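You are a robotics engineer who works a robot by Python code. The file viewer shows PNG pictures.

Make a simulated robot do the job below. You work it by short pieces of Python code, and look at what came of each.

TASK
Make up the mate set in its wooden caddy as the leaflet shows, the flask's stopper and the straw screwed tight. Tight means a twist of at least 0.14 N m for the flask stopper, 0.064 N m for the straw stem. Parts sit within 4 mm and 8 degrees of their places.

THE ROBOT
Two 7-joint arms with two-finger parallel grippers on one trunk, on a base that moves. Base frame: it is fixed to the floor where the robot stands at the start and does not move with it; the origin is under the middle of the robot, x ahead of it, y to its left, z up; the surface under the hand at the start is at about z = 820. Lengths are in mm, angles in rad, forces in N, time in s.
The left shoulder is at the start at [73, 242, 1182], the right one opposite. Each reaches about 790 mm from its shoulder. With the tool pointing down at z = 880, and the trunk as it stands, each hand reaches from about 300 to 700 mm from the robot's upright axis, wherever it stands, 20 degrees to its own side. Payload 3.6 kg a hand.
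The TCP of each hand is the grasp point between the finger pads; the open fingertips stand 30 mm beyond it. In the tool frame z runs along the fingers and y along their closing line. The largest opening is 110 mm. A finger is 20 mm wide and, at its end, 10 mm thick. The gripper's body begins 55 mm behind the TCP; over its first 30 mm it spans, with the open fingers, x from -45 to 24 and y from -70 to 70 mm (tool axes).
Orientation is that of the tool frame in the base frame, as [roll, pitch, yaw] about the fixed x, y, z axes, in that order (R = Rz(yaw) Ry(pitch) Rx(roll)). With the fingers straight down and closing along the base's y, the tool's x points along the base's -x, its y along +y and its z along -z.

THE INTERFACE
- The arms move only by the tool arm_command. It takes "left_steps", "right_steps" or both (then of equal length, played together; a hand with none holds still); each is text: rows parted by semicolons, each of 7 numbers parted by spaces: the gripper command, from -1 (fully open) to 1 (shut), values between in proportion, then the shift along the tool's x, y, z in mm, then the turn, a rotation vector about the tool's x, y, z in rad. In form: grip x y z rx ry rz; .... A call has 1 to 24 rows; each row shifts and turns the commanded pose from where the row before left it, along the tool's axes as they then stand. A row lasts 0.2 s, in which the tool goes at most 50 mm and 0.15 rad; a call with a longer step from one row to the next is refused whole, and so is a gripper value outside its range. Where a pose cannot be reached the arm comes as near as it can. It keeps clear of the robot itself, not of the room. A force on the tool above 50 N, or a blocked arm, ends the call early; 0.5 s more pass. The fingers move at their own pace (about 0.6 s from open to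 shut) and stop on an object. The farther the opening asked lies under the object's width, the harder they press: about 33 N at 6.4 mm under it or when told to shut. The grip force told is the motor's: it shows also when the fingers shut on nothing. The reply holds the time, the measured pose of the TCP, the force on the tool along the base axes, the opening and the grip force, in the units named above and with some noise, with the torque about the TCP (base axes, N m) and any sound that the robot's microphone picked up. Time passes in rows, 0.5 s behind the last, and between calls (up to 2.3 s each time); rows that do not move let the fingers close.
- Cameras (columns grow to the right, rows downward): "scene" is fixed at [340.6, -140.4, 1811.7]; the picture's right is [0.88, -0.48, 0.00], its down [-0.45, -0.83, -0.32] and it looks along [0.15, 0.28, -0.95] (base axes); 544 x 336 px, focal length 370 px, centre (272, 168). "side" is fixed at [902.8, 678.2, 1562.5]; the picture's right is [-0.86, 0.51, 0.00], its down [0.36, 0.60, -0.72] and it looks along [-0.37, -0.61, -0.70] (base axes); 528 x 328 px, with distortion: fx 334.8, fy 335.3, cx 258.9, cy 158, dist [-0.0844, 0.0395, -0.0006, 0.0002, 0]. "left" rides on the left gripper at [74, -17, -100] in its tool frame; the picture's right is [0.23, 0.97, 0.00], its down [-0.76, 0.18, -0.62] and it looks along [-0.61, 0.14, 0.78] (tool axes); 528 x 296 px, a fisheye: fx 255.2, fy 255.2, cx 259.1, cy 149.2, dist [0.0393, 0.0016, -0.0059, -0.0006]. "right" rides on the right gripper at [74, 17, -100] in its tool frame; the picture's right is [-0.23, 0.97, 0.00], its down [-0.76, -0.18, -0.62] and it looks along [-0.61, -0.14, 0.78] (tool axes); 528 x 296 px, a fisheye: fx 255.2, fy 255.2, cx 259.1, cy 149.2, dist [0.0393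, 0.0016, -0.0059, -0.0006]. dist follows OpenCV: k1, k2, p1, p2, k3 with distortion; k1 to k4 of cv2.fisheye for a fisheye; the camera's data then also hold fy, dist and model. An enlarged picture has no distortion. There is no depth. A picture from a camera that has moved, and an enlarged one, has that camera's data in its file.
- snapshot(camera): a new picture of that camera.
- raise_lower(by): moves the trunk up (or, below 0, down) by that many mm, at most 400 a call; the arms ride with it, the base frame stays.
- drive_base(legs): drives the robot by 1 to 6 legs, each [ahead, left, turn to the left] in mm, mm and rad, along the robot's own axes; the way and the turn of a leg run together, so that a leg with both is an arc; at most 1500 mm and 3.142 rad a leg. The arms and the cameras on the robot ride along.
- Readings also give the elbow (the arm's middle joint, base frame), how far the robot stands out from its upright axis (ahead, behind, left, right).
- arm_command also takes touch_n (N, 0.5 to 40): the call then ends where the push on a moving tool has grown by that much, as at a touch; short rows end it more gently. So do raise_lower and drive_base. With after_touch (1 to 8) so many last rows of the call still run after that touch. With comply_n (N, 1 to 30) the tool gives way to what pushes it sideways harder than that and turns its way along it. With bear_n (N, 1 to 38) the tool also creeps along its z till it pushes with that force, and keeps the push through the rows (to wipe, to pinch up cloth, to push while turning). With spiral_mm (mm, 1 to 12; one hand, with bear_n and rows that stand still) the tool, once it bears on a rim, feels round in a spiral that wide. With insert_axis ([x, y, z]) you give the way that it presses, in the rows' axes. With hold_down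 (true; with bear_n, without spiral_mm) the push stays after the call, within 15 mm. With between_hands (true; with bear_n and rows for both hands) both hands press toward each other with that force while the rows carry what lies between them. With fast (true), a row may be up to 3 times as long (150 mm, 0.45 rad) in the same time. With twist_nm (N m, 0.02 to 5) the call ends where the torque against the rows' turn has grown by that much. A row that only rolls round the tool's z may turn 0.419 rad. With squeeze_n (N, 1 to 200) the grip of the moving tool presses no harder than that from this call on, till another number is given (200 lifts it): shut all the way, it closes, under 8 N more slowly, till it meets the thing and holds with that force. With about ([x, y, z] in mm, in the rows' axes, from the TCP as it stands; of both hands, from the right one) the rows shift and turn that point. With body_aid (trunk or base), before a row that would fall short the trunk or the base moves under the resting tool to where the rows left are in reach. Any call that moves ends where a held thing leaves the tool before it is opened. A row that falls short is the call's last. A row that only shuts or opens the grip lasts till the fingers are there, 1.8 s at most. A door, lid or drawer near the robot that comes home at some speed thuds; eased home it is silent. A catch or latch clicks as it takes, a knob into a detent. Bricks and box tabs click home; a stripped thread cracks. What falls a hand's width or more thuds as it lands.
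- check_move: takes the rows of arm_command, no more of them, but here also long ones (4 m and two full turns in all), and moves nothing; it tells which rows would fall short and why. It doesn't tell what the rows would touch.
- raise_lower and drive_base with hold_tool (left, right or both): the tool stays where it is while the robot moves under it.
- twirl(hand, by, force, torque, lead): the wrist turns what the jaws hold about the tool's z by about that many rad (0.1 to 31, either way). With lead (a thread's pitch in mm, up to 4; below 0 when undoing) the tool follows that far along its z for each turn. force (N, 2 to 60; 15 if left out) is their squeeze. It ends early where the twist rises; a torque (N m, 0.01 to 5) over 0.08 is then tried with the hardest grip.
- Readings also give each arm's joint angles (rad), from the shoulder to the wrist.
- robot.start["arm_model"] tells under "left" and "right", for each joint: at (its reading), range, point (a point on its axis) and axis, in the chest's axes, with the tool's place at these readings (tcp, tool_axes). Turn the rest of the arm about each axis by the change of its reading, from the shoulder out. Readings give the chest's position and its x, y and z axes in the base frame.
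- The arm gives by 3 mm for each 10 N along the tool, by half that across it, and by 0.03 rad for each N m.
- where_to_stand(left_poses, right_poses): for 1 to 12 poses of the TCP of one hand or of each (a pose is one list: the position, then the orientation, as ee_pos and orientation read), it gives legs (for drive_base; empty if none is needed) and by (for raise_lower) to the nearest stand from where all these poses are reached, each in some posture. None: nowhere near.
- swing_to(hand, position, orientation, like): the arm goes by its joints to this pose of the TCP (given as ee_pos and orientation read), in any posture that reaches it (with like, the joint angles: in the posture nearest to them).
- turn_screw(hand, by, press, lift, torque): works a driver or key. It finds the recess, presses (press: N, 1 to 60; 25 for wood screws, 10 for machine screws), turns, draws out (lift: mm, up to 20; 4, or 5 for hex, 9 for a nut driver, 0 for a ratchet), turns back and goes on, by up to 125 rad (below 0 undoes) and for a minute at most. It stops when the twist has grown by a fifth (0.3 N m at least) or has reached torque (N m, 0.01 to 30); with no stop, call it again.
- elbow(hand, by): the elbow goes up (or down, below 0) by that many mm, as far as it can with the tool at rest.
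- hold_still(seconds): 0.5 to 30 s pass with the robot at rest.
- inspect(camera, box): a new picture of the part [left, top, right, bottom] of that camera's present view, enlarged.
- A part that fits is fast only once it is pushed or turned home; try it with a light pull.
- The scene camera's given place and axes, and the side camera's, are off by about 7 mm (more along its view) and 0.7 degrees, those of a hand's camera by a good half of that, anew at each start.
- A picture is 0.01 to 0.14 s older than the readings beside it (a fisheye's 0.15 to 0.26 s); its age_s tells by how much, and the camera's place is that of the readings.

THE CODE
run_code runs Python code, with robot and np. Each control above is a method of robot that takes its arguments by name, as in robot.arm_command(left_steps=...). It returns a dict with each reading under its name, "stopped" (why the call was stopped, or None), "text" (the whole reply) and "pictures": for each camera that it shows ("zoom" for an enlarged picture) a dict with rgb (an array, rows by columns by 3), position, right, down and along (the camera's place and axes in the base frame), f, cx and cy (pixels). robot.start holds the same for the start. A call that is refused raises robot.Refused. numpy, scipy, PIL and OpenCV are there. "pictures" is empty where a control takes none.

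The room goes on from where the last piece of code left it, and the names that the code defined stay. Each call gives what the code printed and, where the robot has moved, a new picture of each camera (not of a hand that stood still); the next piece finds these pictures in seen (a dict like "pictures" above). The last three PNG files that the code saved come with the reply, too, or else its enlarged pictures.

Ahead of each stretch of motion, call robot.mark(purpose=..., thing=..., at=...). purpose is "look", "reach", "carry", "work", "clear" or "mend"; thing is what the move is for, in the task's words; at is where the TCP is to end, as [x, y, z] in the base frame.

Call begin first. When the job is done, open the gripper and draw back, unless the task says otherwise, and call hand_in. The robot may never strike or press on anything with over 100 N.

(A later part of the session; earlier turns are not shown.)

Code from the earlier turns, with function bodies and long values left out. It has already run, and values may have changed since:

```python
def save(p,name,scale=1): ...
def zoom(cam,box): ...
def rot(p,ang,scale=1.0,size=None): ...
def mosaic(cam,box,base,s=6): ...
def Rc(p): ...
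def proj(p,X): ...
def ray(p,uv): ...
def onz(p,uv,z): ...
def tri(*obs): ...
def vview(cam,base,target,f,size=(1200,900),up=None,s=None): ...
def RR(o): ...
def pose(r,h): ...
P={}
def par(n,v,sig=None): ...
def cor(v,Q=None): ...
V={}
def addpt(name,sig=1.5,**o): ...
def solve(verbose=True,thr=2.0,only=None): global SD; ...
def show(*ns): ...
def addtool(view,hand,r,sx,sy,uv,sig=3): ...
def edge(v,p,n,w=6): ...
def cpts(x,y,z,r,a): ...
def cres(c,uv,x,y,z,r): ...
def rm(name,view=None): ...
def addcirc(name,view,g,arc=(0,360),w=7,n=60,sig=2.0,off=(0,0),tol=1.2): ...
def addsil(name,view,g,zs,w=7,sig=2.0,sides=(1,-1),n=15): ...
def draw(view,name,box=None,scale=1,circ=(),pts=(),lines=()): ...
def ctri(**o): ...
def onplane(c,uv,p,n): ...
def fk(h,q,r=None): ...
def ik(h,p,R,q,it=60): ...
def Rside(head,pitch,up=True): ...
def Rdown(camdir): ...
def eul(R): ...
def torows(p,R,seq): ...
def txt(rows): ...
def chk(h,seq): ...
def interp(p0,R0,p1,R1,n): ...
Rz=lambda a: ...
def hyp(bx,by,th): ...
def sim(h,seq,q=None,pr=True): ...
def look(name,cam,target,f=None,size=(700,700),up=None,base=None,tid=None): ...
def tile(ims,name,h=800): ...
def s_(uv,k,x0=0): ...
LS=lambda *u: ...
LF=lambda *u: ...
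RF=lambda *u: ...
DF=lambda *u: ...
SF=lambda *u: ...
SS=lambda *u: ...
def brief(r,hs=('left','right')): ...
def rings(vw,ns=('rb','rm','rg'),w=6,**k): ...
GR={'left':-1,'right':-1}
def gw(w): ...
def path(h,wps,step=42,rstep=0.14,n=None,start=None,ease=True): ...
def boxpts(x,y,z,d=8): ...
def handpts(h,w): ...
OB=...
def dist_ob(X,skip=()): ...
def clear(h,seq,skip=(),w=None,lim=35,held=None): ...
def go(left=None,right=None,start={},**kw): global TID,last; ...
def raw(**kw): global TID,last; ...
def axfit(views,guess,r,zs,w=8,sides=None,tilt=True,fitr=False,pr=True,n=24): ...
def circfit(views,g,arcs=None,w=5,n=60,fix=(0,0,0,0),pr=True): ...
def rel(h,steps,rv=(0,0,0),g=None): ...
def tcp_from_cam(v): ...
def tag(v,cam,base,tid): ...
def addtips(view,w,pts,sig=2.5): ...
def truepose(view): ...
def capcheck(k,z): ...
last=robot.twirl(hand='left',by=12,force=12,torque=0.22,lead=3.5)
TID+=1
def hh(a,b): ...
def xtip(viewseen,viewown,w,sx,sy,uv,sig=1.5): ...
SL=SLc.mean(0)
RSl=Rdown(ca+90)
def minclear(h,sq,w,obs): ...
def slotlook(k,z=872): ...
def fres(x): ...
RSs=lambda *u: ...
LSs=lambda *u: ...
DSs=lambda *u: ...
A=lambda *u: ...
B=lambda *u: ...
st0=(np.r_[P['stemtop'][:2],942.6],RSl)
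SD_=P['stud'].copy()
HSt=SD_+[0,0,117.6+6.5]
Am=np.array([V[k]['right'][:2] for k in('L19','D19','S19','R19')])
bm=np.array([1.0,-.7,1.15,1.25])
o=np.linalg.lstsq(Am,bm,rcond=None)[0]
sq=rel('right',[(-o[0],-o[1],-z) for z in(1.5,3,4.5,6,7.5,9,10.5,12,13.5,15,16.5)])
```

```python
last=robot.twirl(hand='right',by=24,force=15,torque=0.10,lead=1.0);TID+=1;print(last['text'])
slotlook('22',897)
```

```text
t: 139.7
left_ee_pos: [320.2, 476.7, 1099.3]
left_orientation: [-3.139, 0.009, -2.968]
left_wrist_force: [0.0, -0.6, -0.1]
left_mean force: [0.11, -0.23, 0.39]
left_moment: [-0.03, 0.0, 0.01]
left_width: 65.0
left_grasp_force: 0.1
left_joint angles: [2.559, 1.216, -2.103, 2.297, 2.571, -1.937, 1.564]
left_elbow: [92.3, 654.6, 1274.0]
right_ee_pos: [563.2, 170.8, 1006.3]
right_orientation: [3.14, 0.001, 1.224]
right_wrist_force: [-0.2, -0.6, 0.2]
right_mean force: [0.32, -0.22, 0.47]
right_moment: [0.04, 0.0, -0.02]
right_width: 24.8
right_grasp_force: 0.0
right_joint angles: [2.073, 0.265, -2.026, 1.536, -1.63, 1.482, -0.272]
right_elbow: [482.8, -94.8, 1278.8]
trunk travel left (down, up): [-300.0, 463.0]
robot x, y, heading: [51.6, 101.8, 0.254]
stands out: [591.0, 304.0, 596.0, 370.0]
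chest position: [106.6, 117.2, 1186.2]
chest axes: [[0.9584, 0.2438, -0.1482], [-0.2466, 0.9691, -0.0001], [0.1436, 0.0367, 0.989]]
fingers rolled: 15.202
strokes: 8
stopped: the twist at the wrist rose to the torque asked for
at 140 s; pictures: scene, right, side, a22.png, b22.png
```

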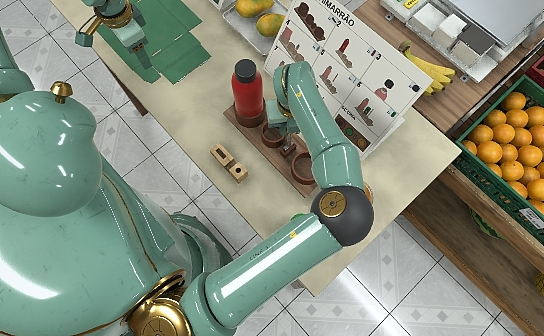

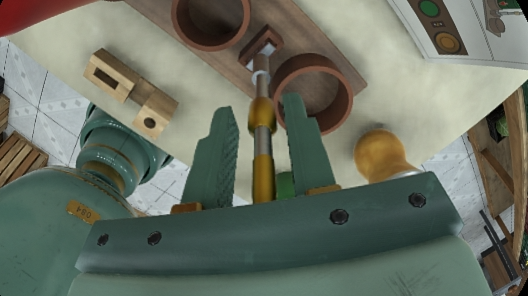

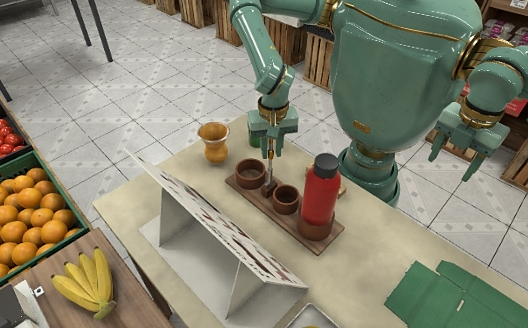

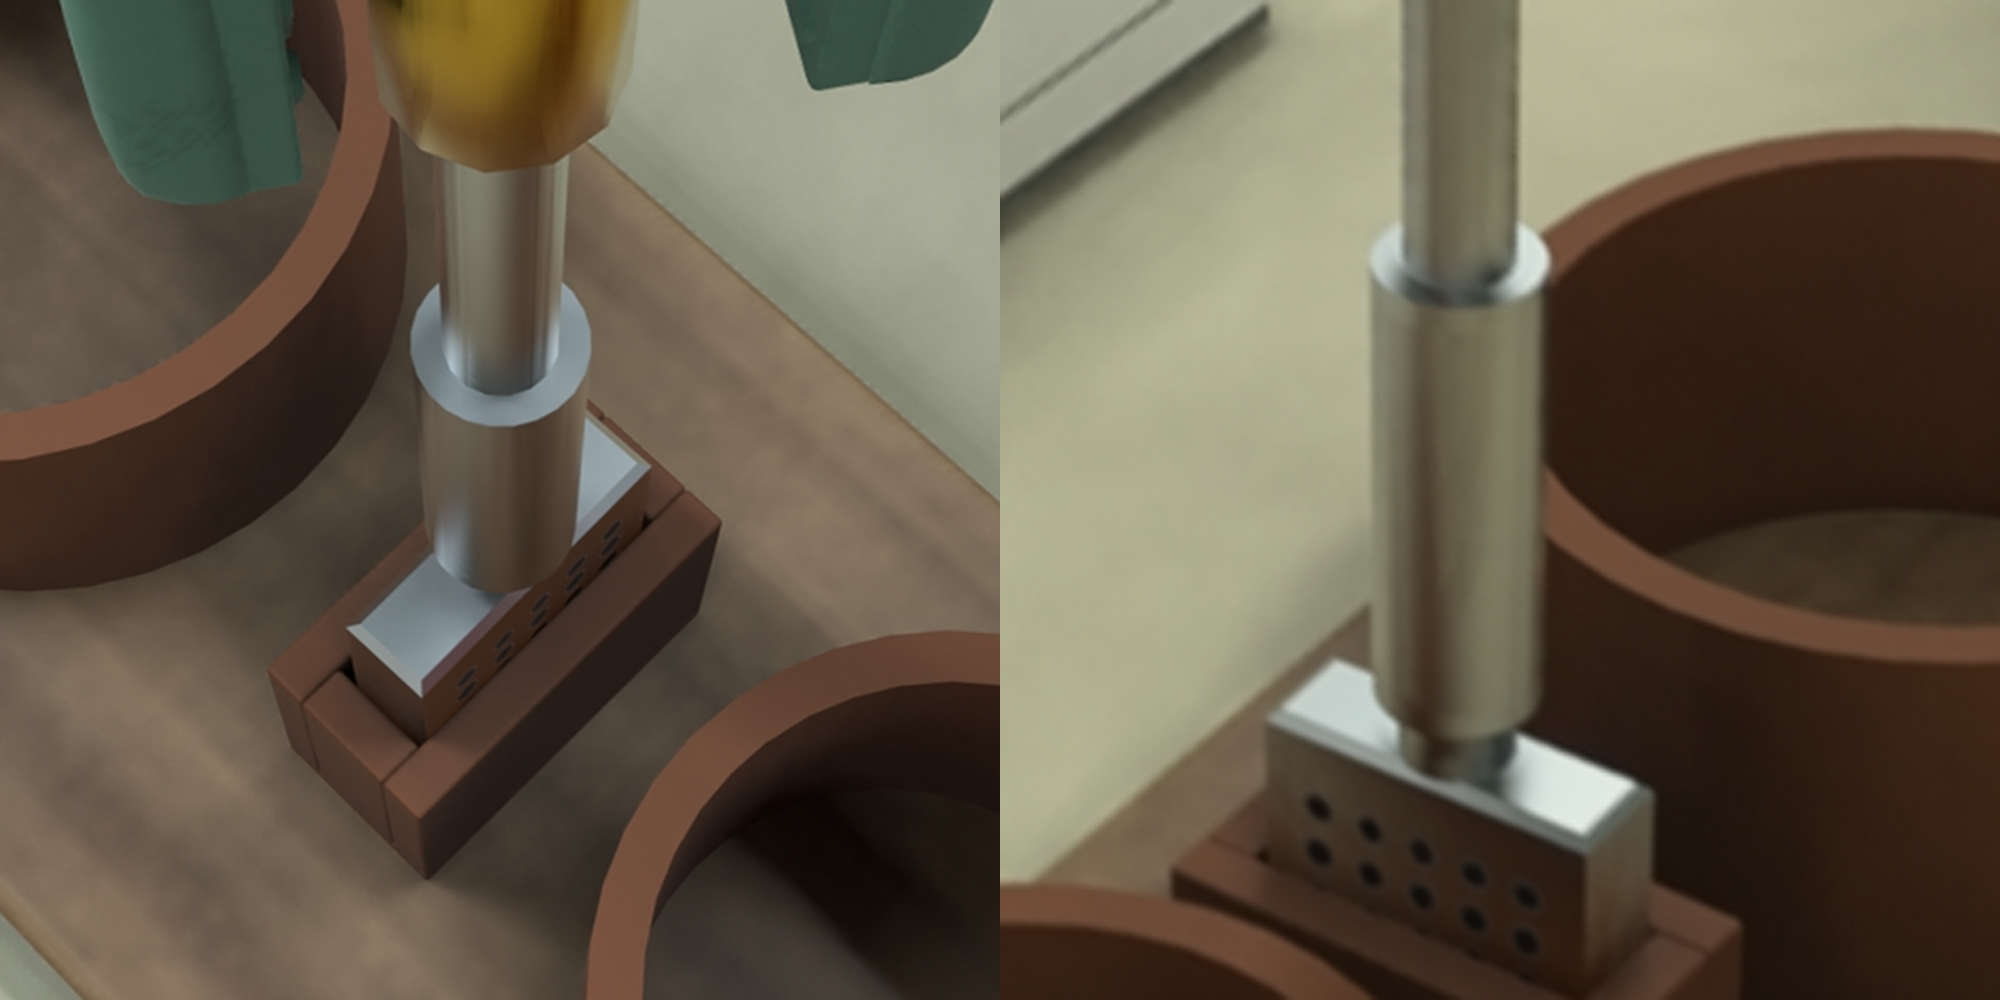

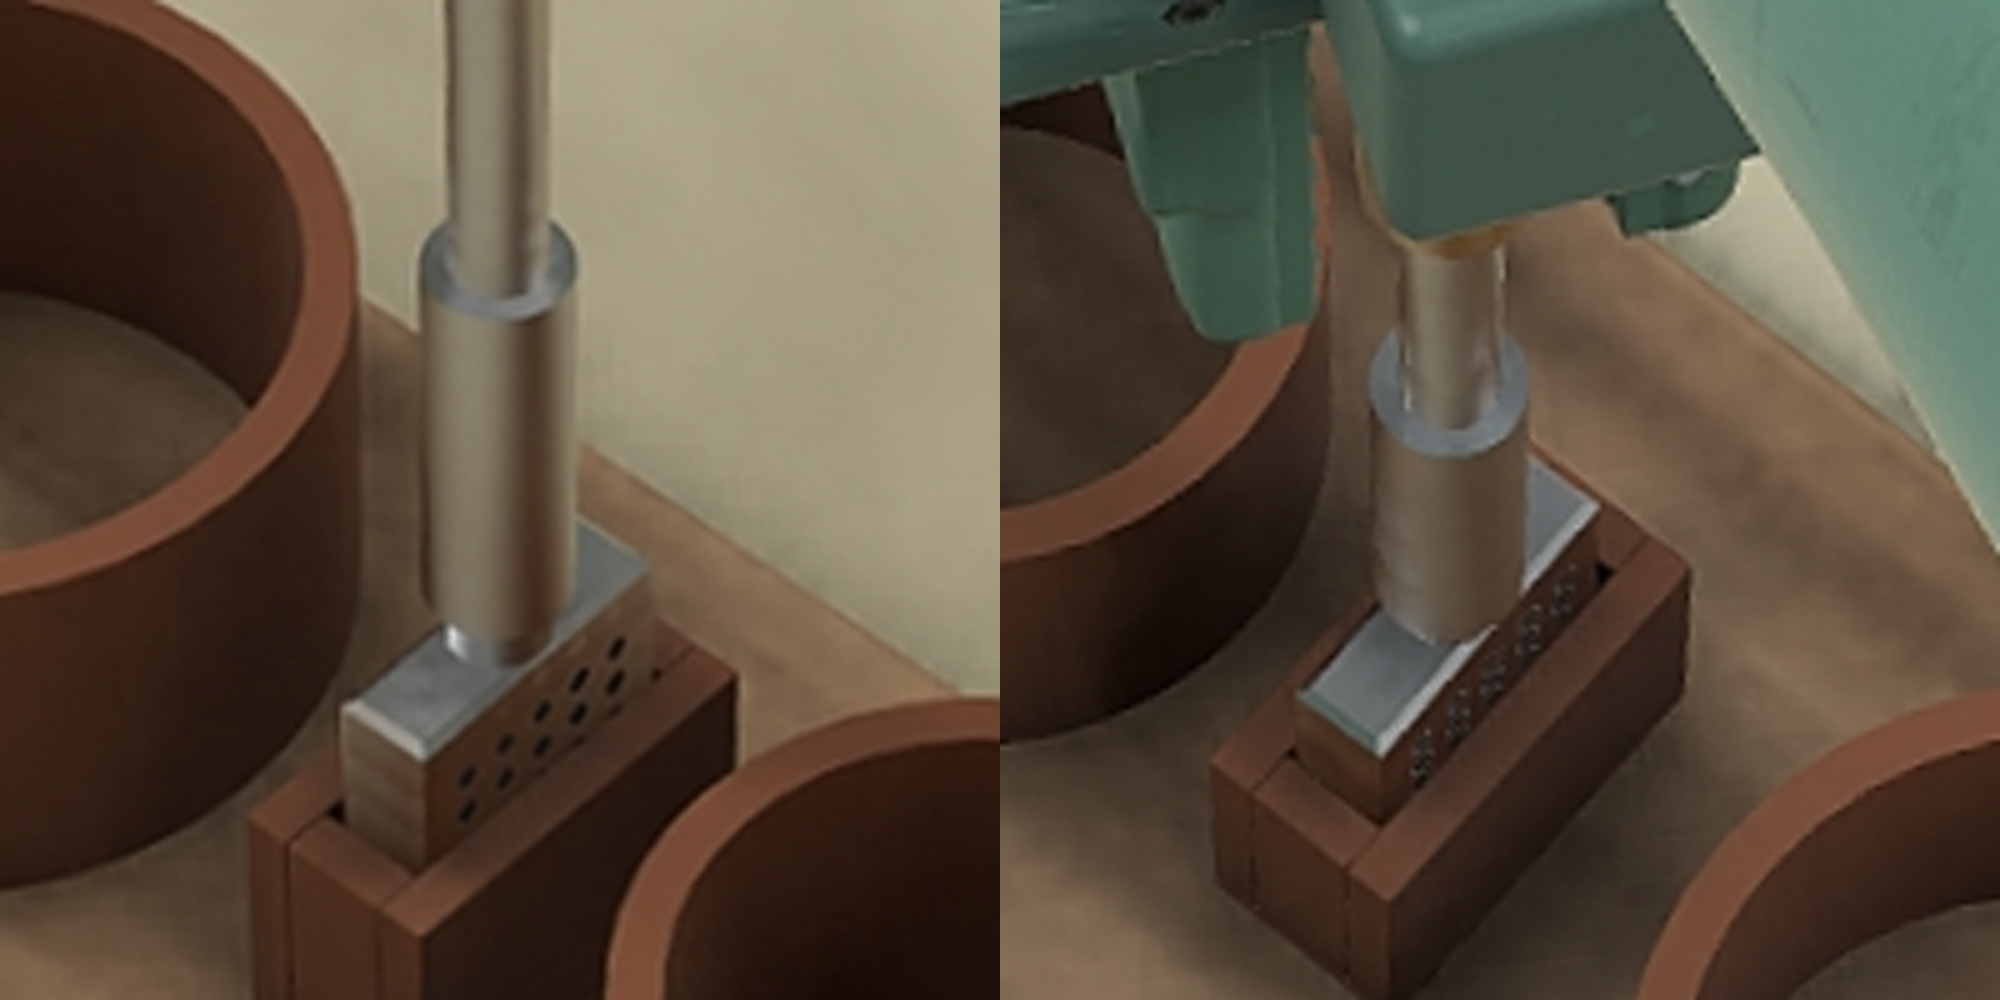

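```python
GR['right']=gw(24.8)
OB.pop('filter',None);OB['stem']=(566,171,1052,5);OB['bulge']=(566,171,997,8.5);OB['flask']=(528.6,327.3,1030,39.5);OB['cap']=(528.6,327.3,1072,27)
RM=P['rm'][:2].copy();TN=P['tin'][:2].copy();print(RM,TN)
HP=np.vstack(list(handpts('right',66).values()))
res=[]
for up in(True,False):
  for pt in(30,40,50,60,70,80,90):
    for hd in range(-40,100,10) if pt<90 else range(0,360,10):
        R=Rside(hd,pt,up);p=np.r_[RM,942.5-22]-15*R[:,2];m=1e9
        for dz in(0,25,52):
            d=dist_ob(HP@R.T+p+[0,0,dz],skip=('tin',));k=min(d,key=d.get)
            if d[k]<m: m=d[k];kk=k
        res.append((round(m,1),up,pt,hd,kk))
res.sort(reverse=True)
for r in res[:25]: print(r)
print([r for r in res if r[2]==90][:6]);print([r for r in res if r[2]==80][:6])
```

```text
[552.6  229.97] [480.31 -41.15]
(np.float64(12.9), True, 90, 250, 'flask')
(np.float64(12.9), False, 90, 70, 'flask')
(np.float64(11.5), True, 90, 260, 'flask')
(np.float64(11.5), False, 90, 80, 'flask')
(np.float64(11.2), True, 90, 270, 'stem')
(np.float64(11.2), False, 90, 90, 'stem')
(np.float64(9.7), True, 90, 240, 'flask')
(np.float64(9.7), True, 90, 60, 'flask')
(np.float64(9.7), False, 90, 240, 'flask')
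(np.float64(9.7), False, 90, 60, 'flask')
(np.float64(7.6), True, 90, 330, 'flask')
(np.float64(7.6), False, 90, 150, 'flask')
(np.float64(6.7), True, 90, 320, 'stem')
(np.float64(6.7), False, 90, 140, 'stem')
(np.float64(5.5), True, 90, 70, 'bulge')
(np.float64(5.5), False, 90, 250, 'bulge')
(np.float64(5.2), True, 30, 0, 'flask')
(np.float64(5.2), False, 30, 0, 'flask')
(np.float64(4.4), True, 30, 10, 'bulge')
(np.float64(4.4), False, 30, 10, 'bulge')
(np.float64(3.4), True, 40, 10, 'bulge')
(np.float64(3.4), False, 40, 10, 'bulge')
(np.float64(2.9), True, 50, 10, 'bulge')
(np.float64(2.9), False, 50, 10, 'bulge')
(np.float64(2.8), True, 90, 80, 'bulge')
[(np.float64(12.9), True, 90, 250, 'flask'), (np.float64(12.9), False, 90, 70, 'flask'), (np.float64(11.5), True, 90, 260, 'flask'), (np.float64(11.5), False, 90, 80, 'flask'), (np.float64(11.2), True, 90, 270, 'stem'), (np.float64(11.2), False, 90, 90, 'stem')]
[(np.float64(1.1), True, 80, 70, 'stem'), (np.float64(0.7), False, 80, 70, 'stem'), (np.float64(-1.1), False, 80, 80, 'stem'), (np.float64(-1.4), True, 80, -40, 'flask'), (np.float64(-1.8), False, 80, 90, 'stem'), (np.float64(-2.1), True, 80, 60, 'stem')]
at 140 s; pictures: none, as the robot has not moved
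```

```python
def boxlines(p,R,x,y,z):
    L=[[(x[0],y[0],k),(x[1],y[0],k),(x[1],y[1],k),(x[0],y[1],k),(x[0],y[0],k)] for k in z]+[[(a,b,z[0]),(a,b,z[1])] for a in x for b in y]
    return [np.array(l,float)@R.T+p for l in L]
def handlines(p,R,w,s=1):
    a=np.linspace(0,2*np.pi,40)
    return boxlines(p,R,(-24,24),(-60,60),(-112,-55))+boxlines(p,R,(-45,-24),(-20,20),(-108,-60))+boxlines(p,R,(64,102),(2*s,38*s),(-130,-90))+boxlines(p,R,(-11,11),(w/2,w/2+16),(-55,5))+boxlines(p,R,(-11,11),(-w/2,-w/2-16),(-55,5))+[cpts(0,0,z,r,a)@R.T+p for z,r in[(-115,38),(-135,38),(-160,50),(-190,58)]]
p,R=pose(last,'right');p2,_=tcp_from_cam(V['R22']);print(p,p2);p=(p+p2)/2
look('D22h','side',p+[0,0,90],size=(800,800))
draw('D22h','h1.png',lines=handlines(p,R,24.8),scale=1.6)
p,R=truepose('R18');draw('L18','h2.png',lines=handlines(p,R,30.1),scale=1.5)
p,R=truepose('FL');draw('HS','h3.png',lines=handlines(p,R,110,-1),scale=1.3)
```

```text
[ 563.2  170.8 1006.3] [ 563.81  169.91 1006.83]
at 140 s; pictures: h1.png, h2.png, h3.png
```

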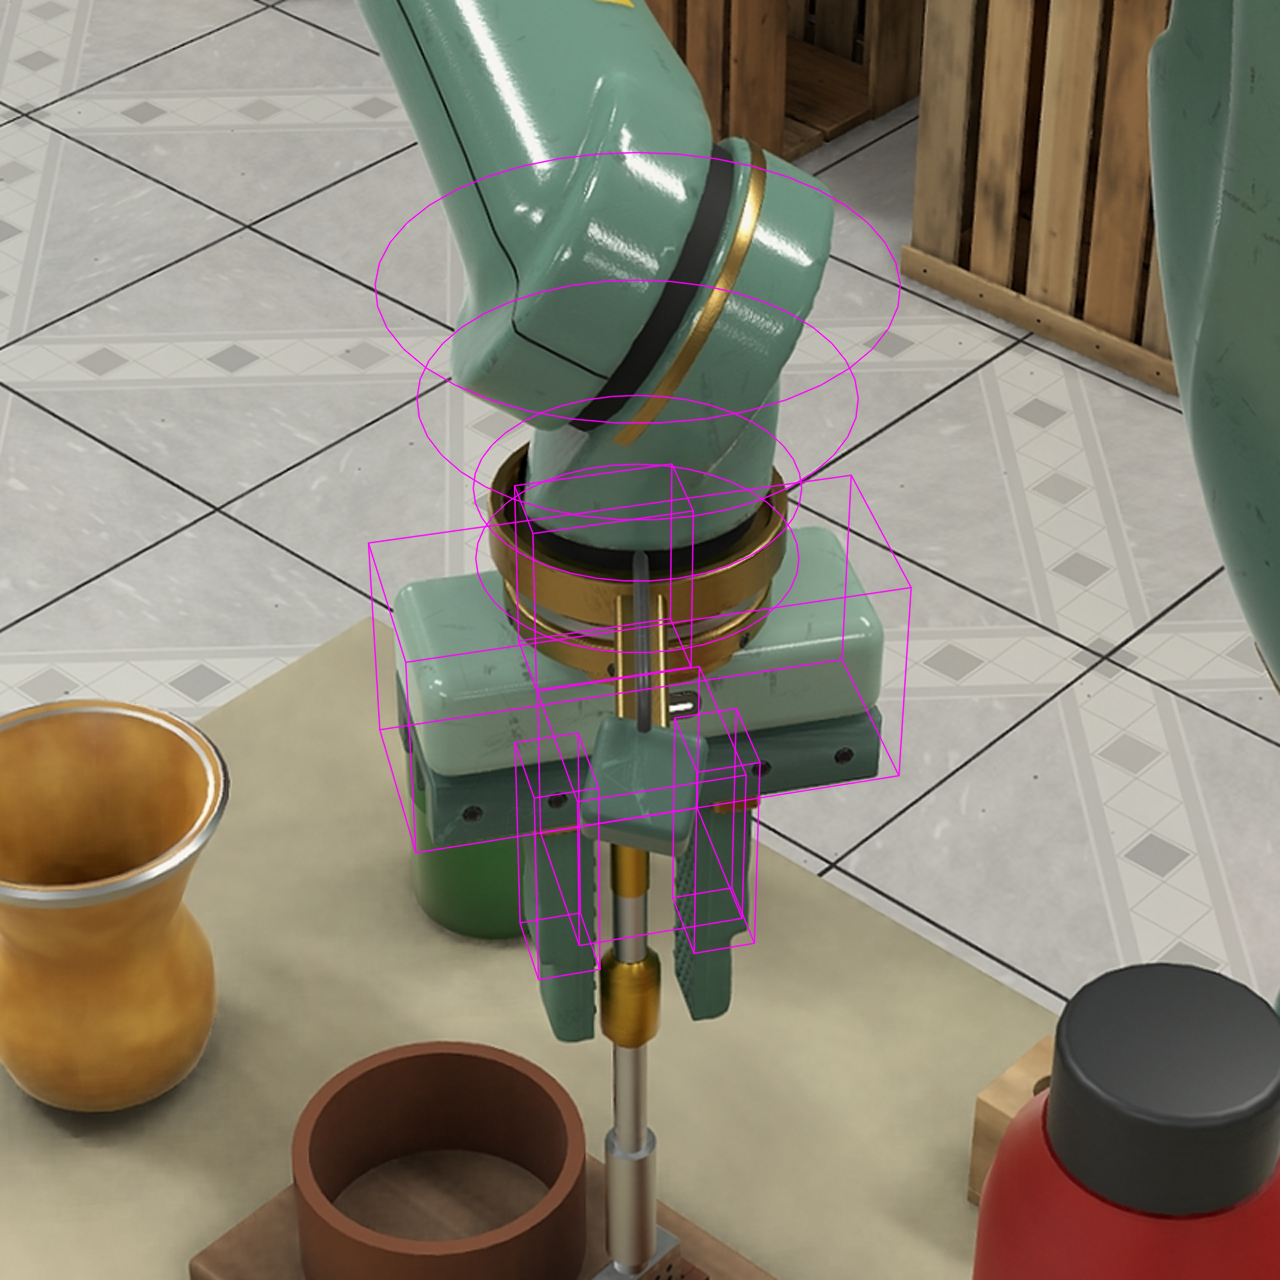

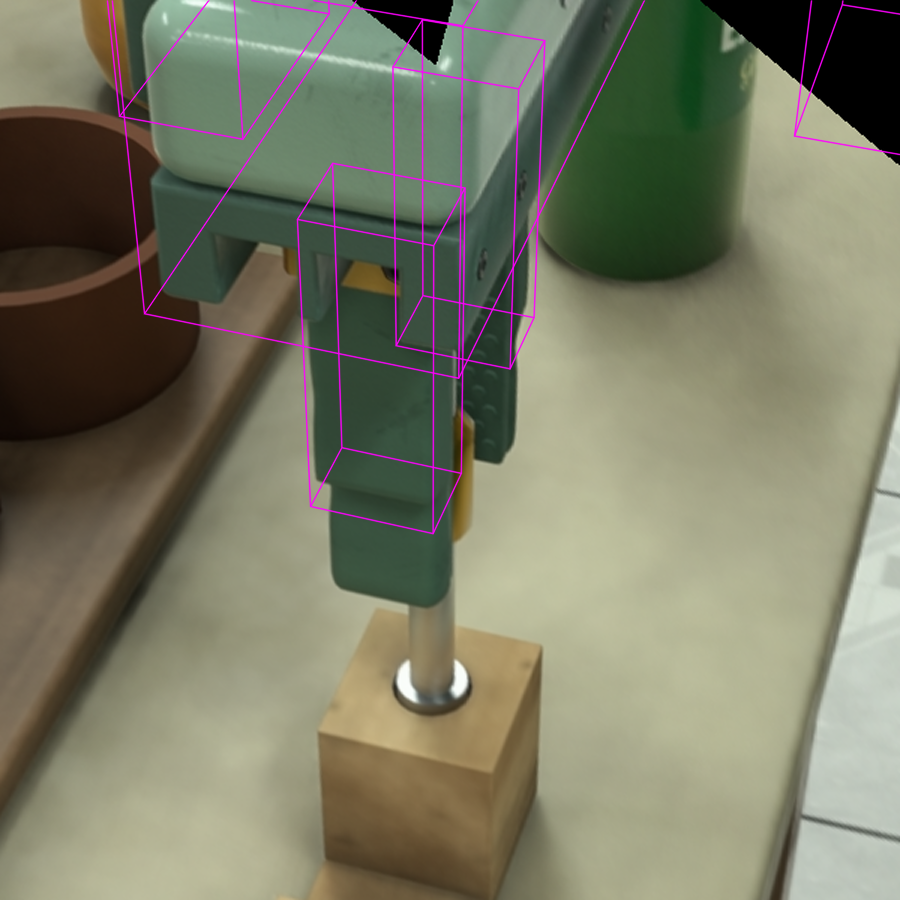

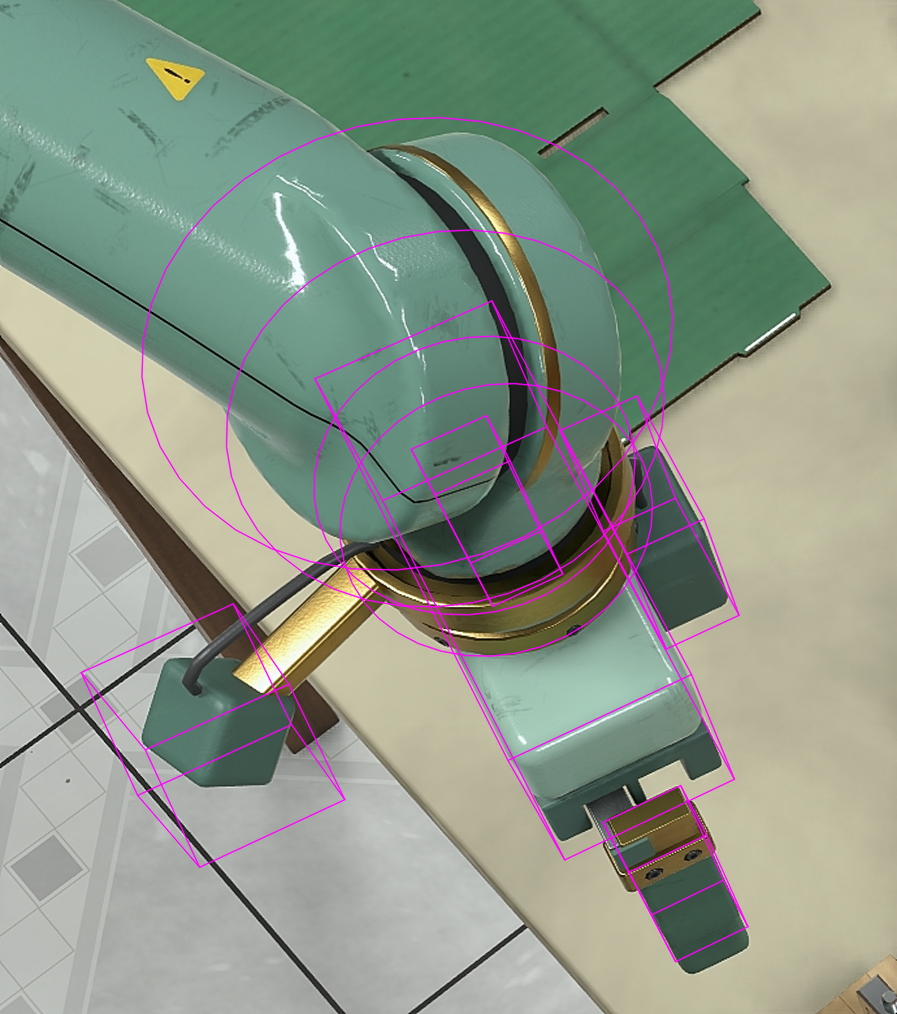

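```python
def handpts(h,w,d=6):
    s=-1 if h=='left' else 1;a=np.linspace(0,2*np.pi,36);hw=w/2
    hull=np.array([[-23-22*t,k*(56-38*t),z] for t in np.linspace(0,1,12) for k in(1,-1) for z in np.linspace(-104,-57,8)])
    return {'finger':np.vstack([boxpts((-10,10),(k*hw,k*(hw+10)),(3,30),d) for k in(1,-1)]+[boxpts((-11,11),(k*hw,k*(hw+15)),(-70,3),d) for k in(1,-1)]),
      'body':np.vstack([boxpts((-23.5,23.5),(-56,56),(-104,-55),d),boxpts((-45,-24),(-18,18),(-106,-57),d),hull]),
      'cam':np.vstack([boxpts((65,100),(s*3,s*36),(-128,-91),d),boxpts((30,80),(s*3,s*25),(-138,-115),d)]),
      'wrist':np.vstack([cpts(0,0,z,r,a) for z,r in[(-105,33),(-120,36),(-135,36),(-160,46),(-190,52),(-220,48)]])}
OB['flask']=(528.6,327.3,1022,39.5);OB['shoulder']=(528.6,327.3,1034,36)
HP=np.vstack(list(handpts('right',66).values()));res=[]
for hd in list(range(40,100,4))+list(range(120,160,4))+list(range(240,340,4)):
    for ox in(-3,0,3):
        R=Rdown(hd);p=np.r_[RM,946]+ox*R[:,0];m={}
        for dz in(0,25,52):
            for k,v in dist_ob(HP@R.T+p+[0,0,dz],skip=('tin',)).items(): m[k]=min(m.get(k,99),round(float(v),1))
        res.append((min(m.values()),hd,ox,{k:v for k,v in m.items() if v<25}))
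res.sort(key=lambda r:-r[0])
for r in res[:5]+[r for r in res if r[1]<200][:6]: print(r)
```

```text
(15.7, 268, 3, {'flask': 15.7, 'stem': 15.8, 'bulge': 23.9, 'shoulder': 19.2})
(15.3, 252, 3, {'flask': 15.3, 'stem': 19.9, 'bulge': 17.4, 'shoulder': 18.8})
(15.3, 256, 3, {'flask': 15.3, 'stem': 19.9, 'bulge': 19.5, 'shoulder': 18.8})
(15.2, 264, 3, {'flask': 15.2, 'stem': 19.6, 'bulge': 22.6, 'shoulder': 18.7})
(15.1, 260, 3, {'flask': 15.1, 'stem': 19.9, 'bulge': 21.2, 'shoulder': 18.6})
(9.0, 72, 3, {'flask': 19.2, 'stem': 10.2, 'bulge': 9.0, 'shoulder': 20.2})
(8.9, 76, 3, {'flask': 18.2, 'cap': 22.8, 'stem': 10.1, 'bulge': 8.9, 'shoulder': 14.2})
(8.8, 68, 3, {'flask': 15.3, 'stem': 10.0, 'bulge': 8.8, 'shoulder': 18.8})
(8.5, 64, 3, {'flask': 11.6, 'cap': 24.1, 'stem': 9.5, 'bulge': 8.5, 'shoulder': 15.1})
(8.2, 80, 3, {'flask': 15.6, 'cap': 16.6, 'stem': 9.8, 'bulge': 8.7, 'shoulder': 8.2})
(7.9, 60, 3, {'flask': 8.2, 'cap': 20.7, 'stem': 8.7, 'bulge': 7.9, 'shoulder': 11.7})
at 140 s; pictures: none, as the robot has not moved
```

```python
RT=Rdown(72);p,R=pose(last,'right');st0=(np.array([563.6,170.4,1006.5]),R)
GT=np.r_[TN,933.5]+2.5*RT[:,0]
GR['right']=gw(44)
sq=path('right',[(gw(50),st0[0]+[0,0,92],R)],start=st0,step=30)
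sq+=path('right',[(gw(60),[545,125,1102],RT),(gw(76),[492,-15,1040],RT),(gw(76),GT+[0,0,45],RT)],start=sq[-1][1:],step=38)
clear('right',sq)
robot.mark(purpose='reach',thing='tin of mate',at=GT.tolist())
go(right=sq,start={'right':st0})
look('R23','right',[*TN,900],f=900,size=(700,700));look('D23','side',[*TN,900],size=(400,400));look('R23g','right',[629,-41,880],f=900,size=(700,700),up=[1,0,1]);look('D23g','side',[629,-41,880],size=(400,400))
cs=[(*TN,z,28.1) for z in(821,915,929)]
tile([draw(k,None,circ=cs) for k in('R23','D23')],'a23.png');tile([V['R23g'],V['D23g']],'b23.png')
```

```text
right 14 rows; near: {('finger', 'stem'): (15.1, 0), ('finger', 'bulge'): (11.6, 0), ('body', 'stem'): (13.2, 0), ('finger', 'tin'): (19.6, 13)} q [ 2.25  0.96 -2.24  2.28 -1.9   1.44 -0.22] 0.1
right err [ 0.91  2.08 -0.9 ] [-3.99  0.66  6.36]
t 143.0 stopped: None
  right [482.0, -36.7, 977.6] [3.141, 0.004, 1.263] F [-0.2, -1.4, -0.5] M [0.0, 0.0, 0.0] w 76.9 g 0.0 
   q [2.201, 0.974, -2.187, 2.272, -1.927, 1.48, -0.237] el [419.7, -305.1, 1258.7]
   right joints allow a turn about the tool's z of [3.316, -2.793]
at 143 s; pictures: scene, right, side, a23.png, b23.png
```

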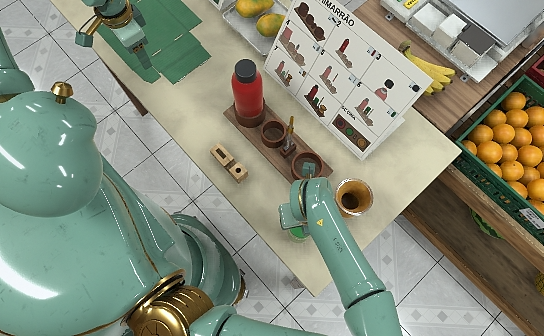

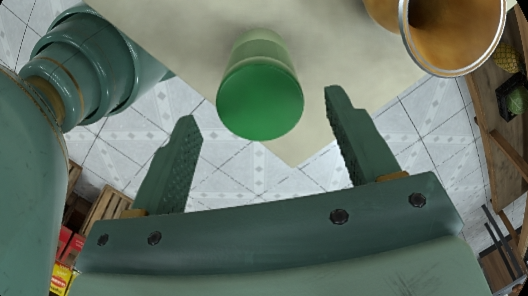

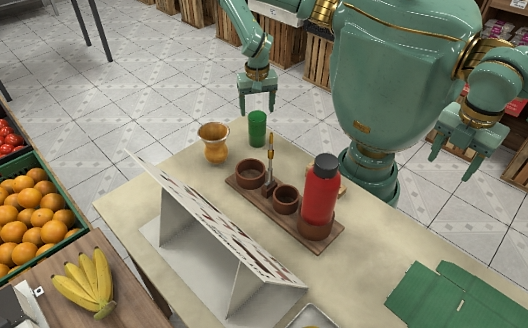

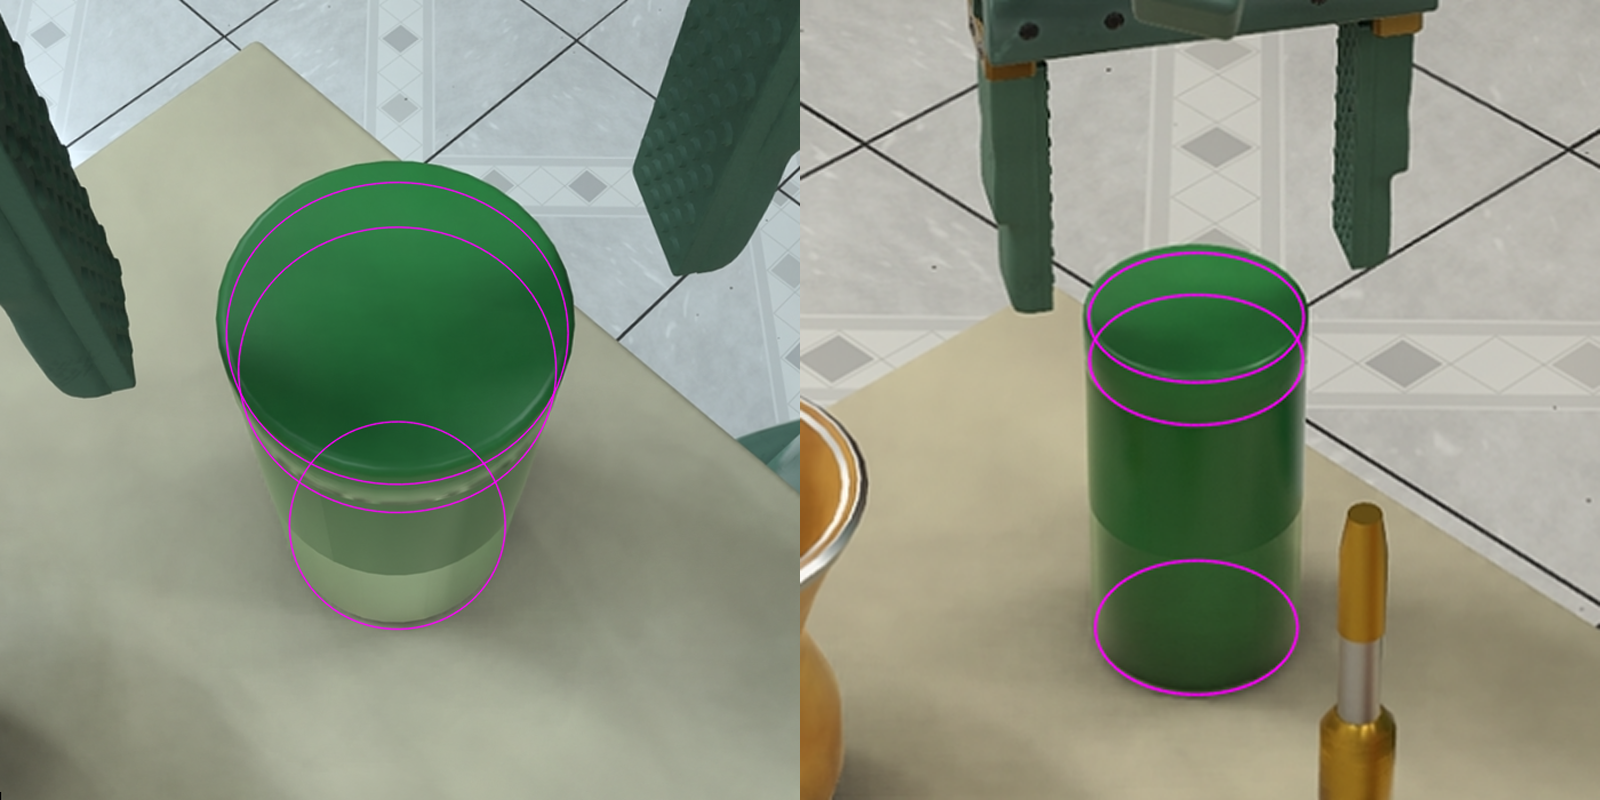

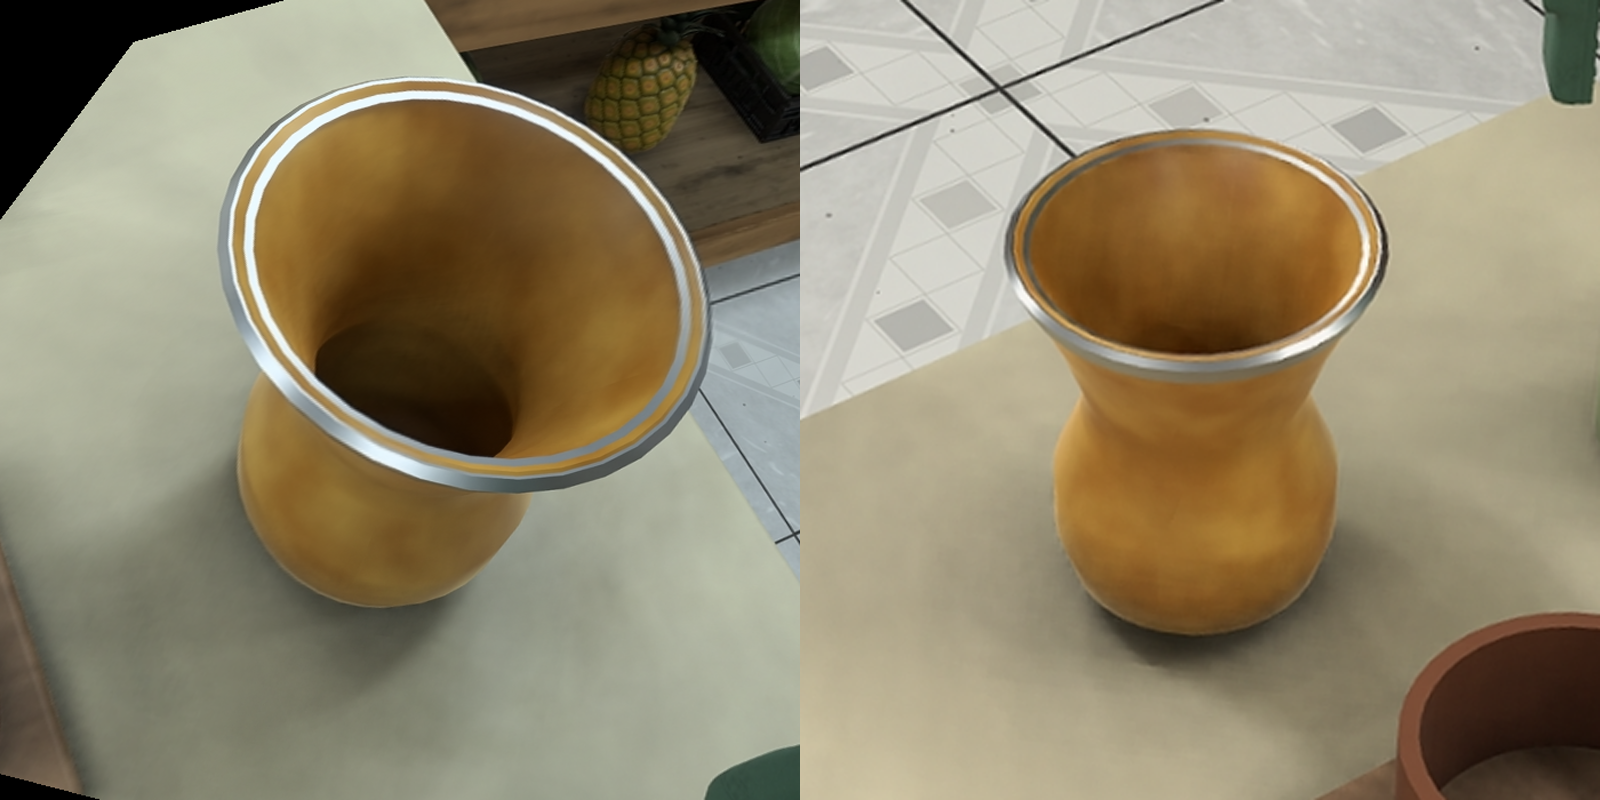

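```python
rm('tins');par('tn',[480.2,-41.5,930.5,28.7])
for vw in('R23','D23','MD','VL','VR'): addcirc('tnt',vw,lambda Q:Q['tn'],arc=(95,265),w=9,n=30)
addpt('tabc',3,R23=s_((253,40),8/7))
par('gr',[629.3,-41,931,45.])
for vw in('R23g','D23g','MS'):
    print(vw,circfit([vw],[629.3,-41,929,46.8],w=7,fix=(0,0,1,0),arcs={vw:(60,300)},pr=False))
solve();show('tn',V['R23']['tid'])
gc=circfit(['R23g','D23g','MS'],[629.3,-41,929,46.8],w=6,arcs={k:(60,300) for k in('R23g','D23g','MS')})
p,R=truepose('R23');print(p,R.T@(P['tn'][:3]-p))
TN=P['tn'][:2].copy();GT=np.r_[TN,934.5]+2.5*RT[:,0]
sq=path('right',[(gw(74),GT+[0,0,30],RT),(gw(70),GT,RT)],start=(p,RT),step=16)
sq+=[sq[-1],(1,GT,RT)]
assert np.linalg.norm((GT-p)[:2])<6
go(right=sq,start={'right':(p,RT)},squeeze_n=20)
look('D24','side',[*TN,900],size=(400,400));look('R24','right',[*TN,925],f=700,size=(700,700))
tile([draw(k,None,circ=[P['tn'],(*TN,821,28.5)]) for k in('R24','D24')],'a24.png')
```

```text
tnt R23 30 [479.4 -43.3 930.5  29.3]
tnt D23 30 [480.  -41.8 930.5  29.1]
tnt MD 30 [480.1 -41.6 930.5  29.2]
tnt VL 30 [479.9 -42.3 930.5  29. ]
tnt VR 30 [479.8 -42.  930.5  29.4]
R23g [628.81 -40.99 929.    46.06]
D23g [628.87 -44.88 929.    46.95]
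MS [629.89 -42.33 929.    47.02]
cost 87.6 n 2842
  bad slFL VR [-1.69  2.34] 2.0
tn [479.79 -42.16 930.7   29.2 ] +- [0.43 0.41 0.79 0.18]
n_right_25 [-0.2  -0.77 -0.01  0.69 -0.26 -0.03] +- [0.46 0.47 0.72 1.42 1.42 1.49]
circle [630.86 -42.24 927.43  47.09] {'R23g': 25, 'D23g': 27, 'MS': 37}
[481.93 -38.09 978.43] [-4.44 -0.89 47.73]
right err [-0.16 -0.32  0.4 ] [ 0.8   2.47 -0.64]
t 145.2 stopped: None
  right [480.4, -40.1, 934.9] [-3.139, 0.0, 1.256] F [-0.7, -0.1, 1.0] M [-0.06, 0.06, 0.05] w 58.4 g 18.1 
   q [2.084, 0.965, -2.218, 2.257, -2.023, 1.391, -0.168] el [432.2, -300.9, 1235.9]
   left_mean force [0.36, 0.31, -0.06]
   right_mean force [-0.17, 0.13, 0.33]
   right joints allow a turn about the tool's z of [3.316, -2.967]
at 145 s; pictures: scene, right, side, a24.png
```

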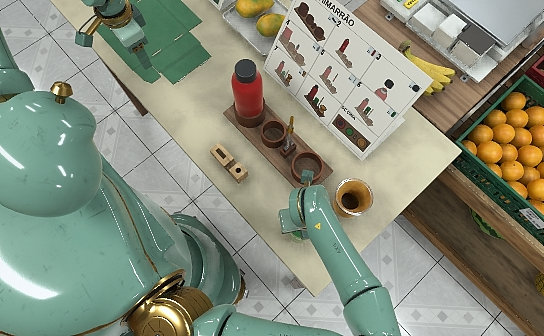

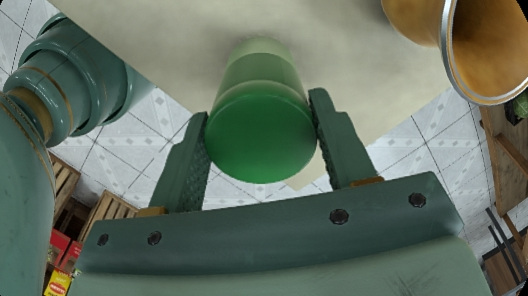

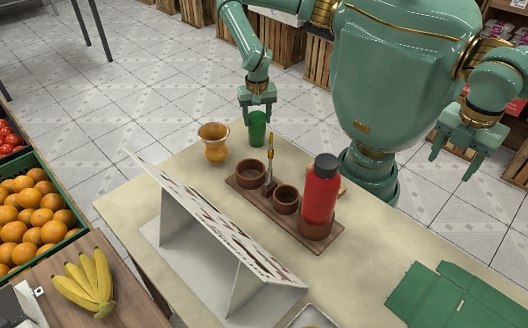

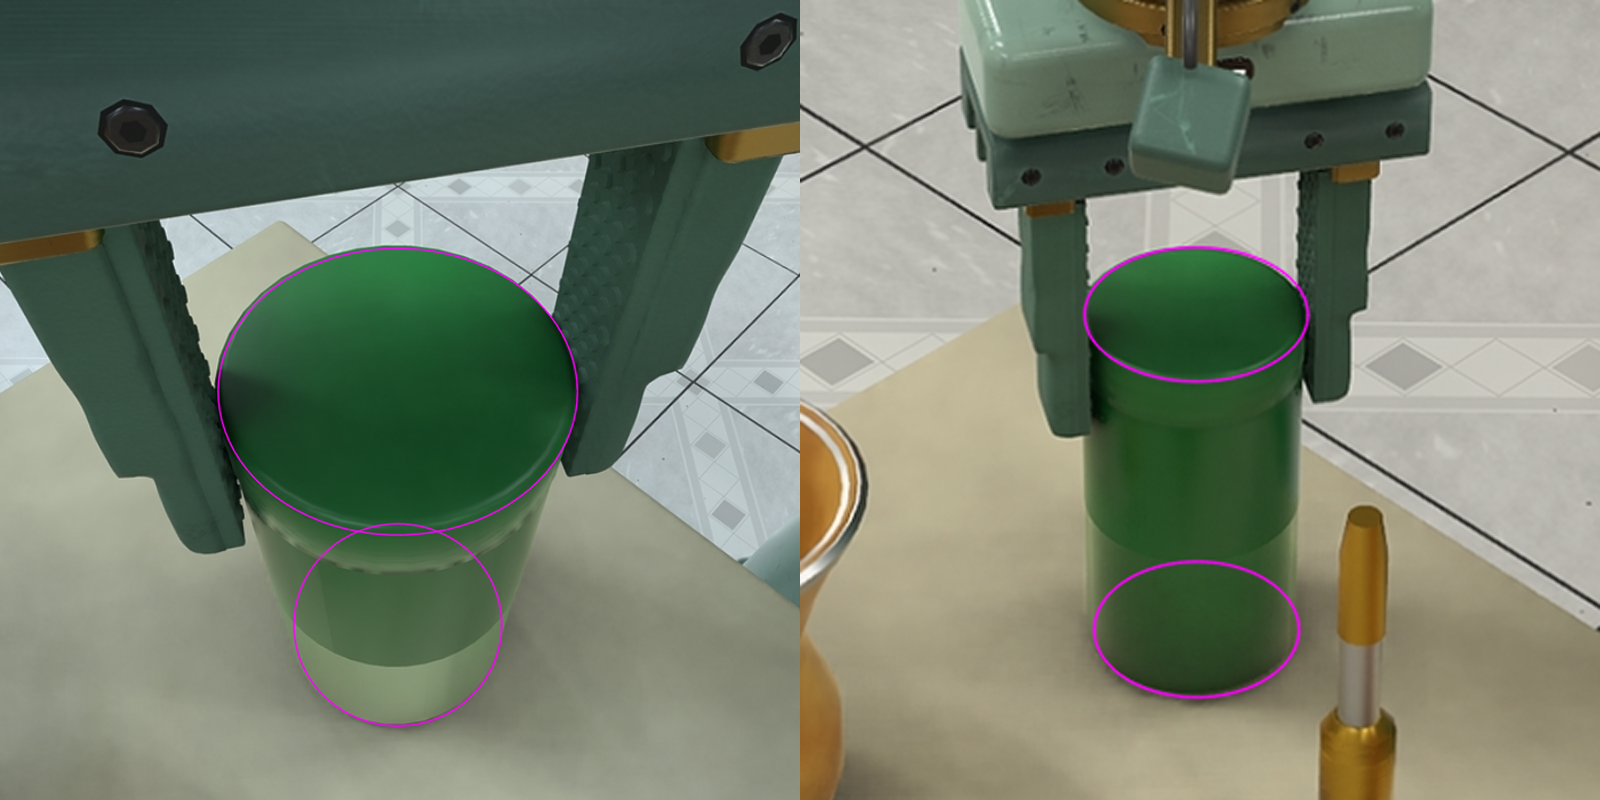

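```python
OB.pop('tin');st0=(GT.copy(),RT);HT=np.r_[RM,998.5]+2.6*RT[:,0]
sq=path('right',[(1,GT+[0,3,40],RT),(1,[478,80,1020],RT),(1,[492,195,1035],RT),(1,HT+[-14,-3,26],RT),(1,HT+[0,0,12],RT),(1,HT,RT)],start=st0,step=28)
heldT=np.vstack([cpts(-2.6,0,z,29.5,np.linspace(0,6.28,30)) for z in np.linspace(4,115,6)])
clear('right',sq,w=58.4,held=heldT);m=minclear('right',sq,58.4,('flask','cap','stem','shoulder'));print(m);assert m>9
robot.mark(purpose='carry',thing='tin of mate',at=[HT[0],HT[1],947])
go(right=sq,start={'right':st0})
def tinlook(k,z,cs):
    look('R'+k,'right',[*RM,z],f=1000,size=(600,600));look('L'+k,'left',[*RM,z+20],size=(600,600));look('D'+k,'side',[*RM,z+30],size=(500,500));look('S'+k,'scene',[*RM,z],size=(400,400))
    tile([draw(c+k,None,circ=cs) for c in'RL'],'a%s.png'%k,900);tile([draw(c+k,None,circ=cs) for c in'DS'],'b%s.png'%k,900)
tinlook('25',900,[P['rm'][[0,1,2,4]]])
```

```text
right 15 rows; near: {('held', 'table'): (5.2, 0), ('finger', 'stem'): (20.4, 12), ('finger', 'bulge'): (21.5, 12), ('held', 'bulge'): (22.5, 14), ('body', 'stem'): (10.4, 14), ('held', 'stem'): (26.0, 14), ('held', 'flask'): (31.4, 13), ('held', 'rb'): (26.4, 14), ('held', 'rm'): (7.3, 14), ('finger', 'flask'): (32.6, 14), ('body', 'cap'): (32.1, 14), ('held', 'shoulder'): (34.9, 13), ('body', 'shoulder'): (30.3, 14), ('cam', 'cap'): (33.9, 14)} q [ 1.98  0.09 -1.95  1.35 -1.68  1.55 -0.3 ] 0.0
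10.440557096869664
right err [-1.9  -1.94 -0.6 ] [ 2.09 -0.06 -0.64]
t 148.6 stopped: None
  right [551.5, 230.5, 997.9] [-3.141, -0.002, 1.256] F [0.7, -0.3, -1.7] M [0.0, 0.0, 0.02] w 58.4 g 17.1 
   q [1.972, 0.106, -1.922, 1.365, -1.712, 1.566, -0.297] el [481.3, -42.4, 1251.0]
   right joints allow a turn about the tool's z of [3.316, -2.618]
at 149 s; pictures: scene, right, side, a25.png, b25.png
```

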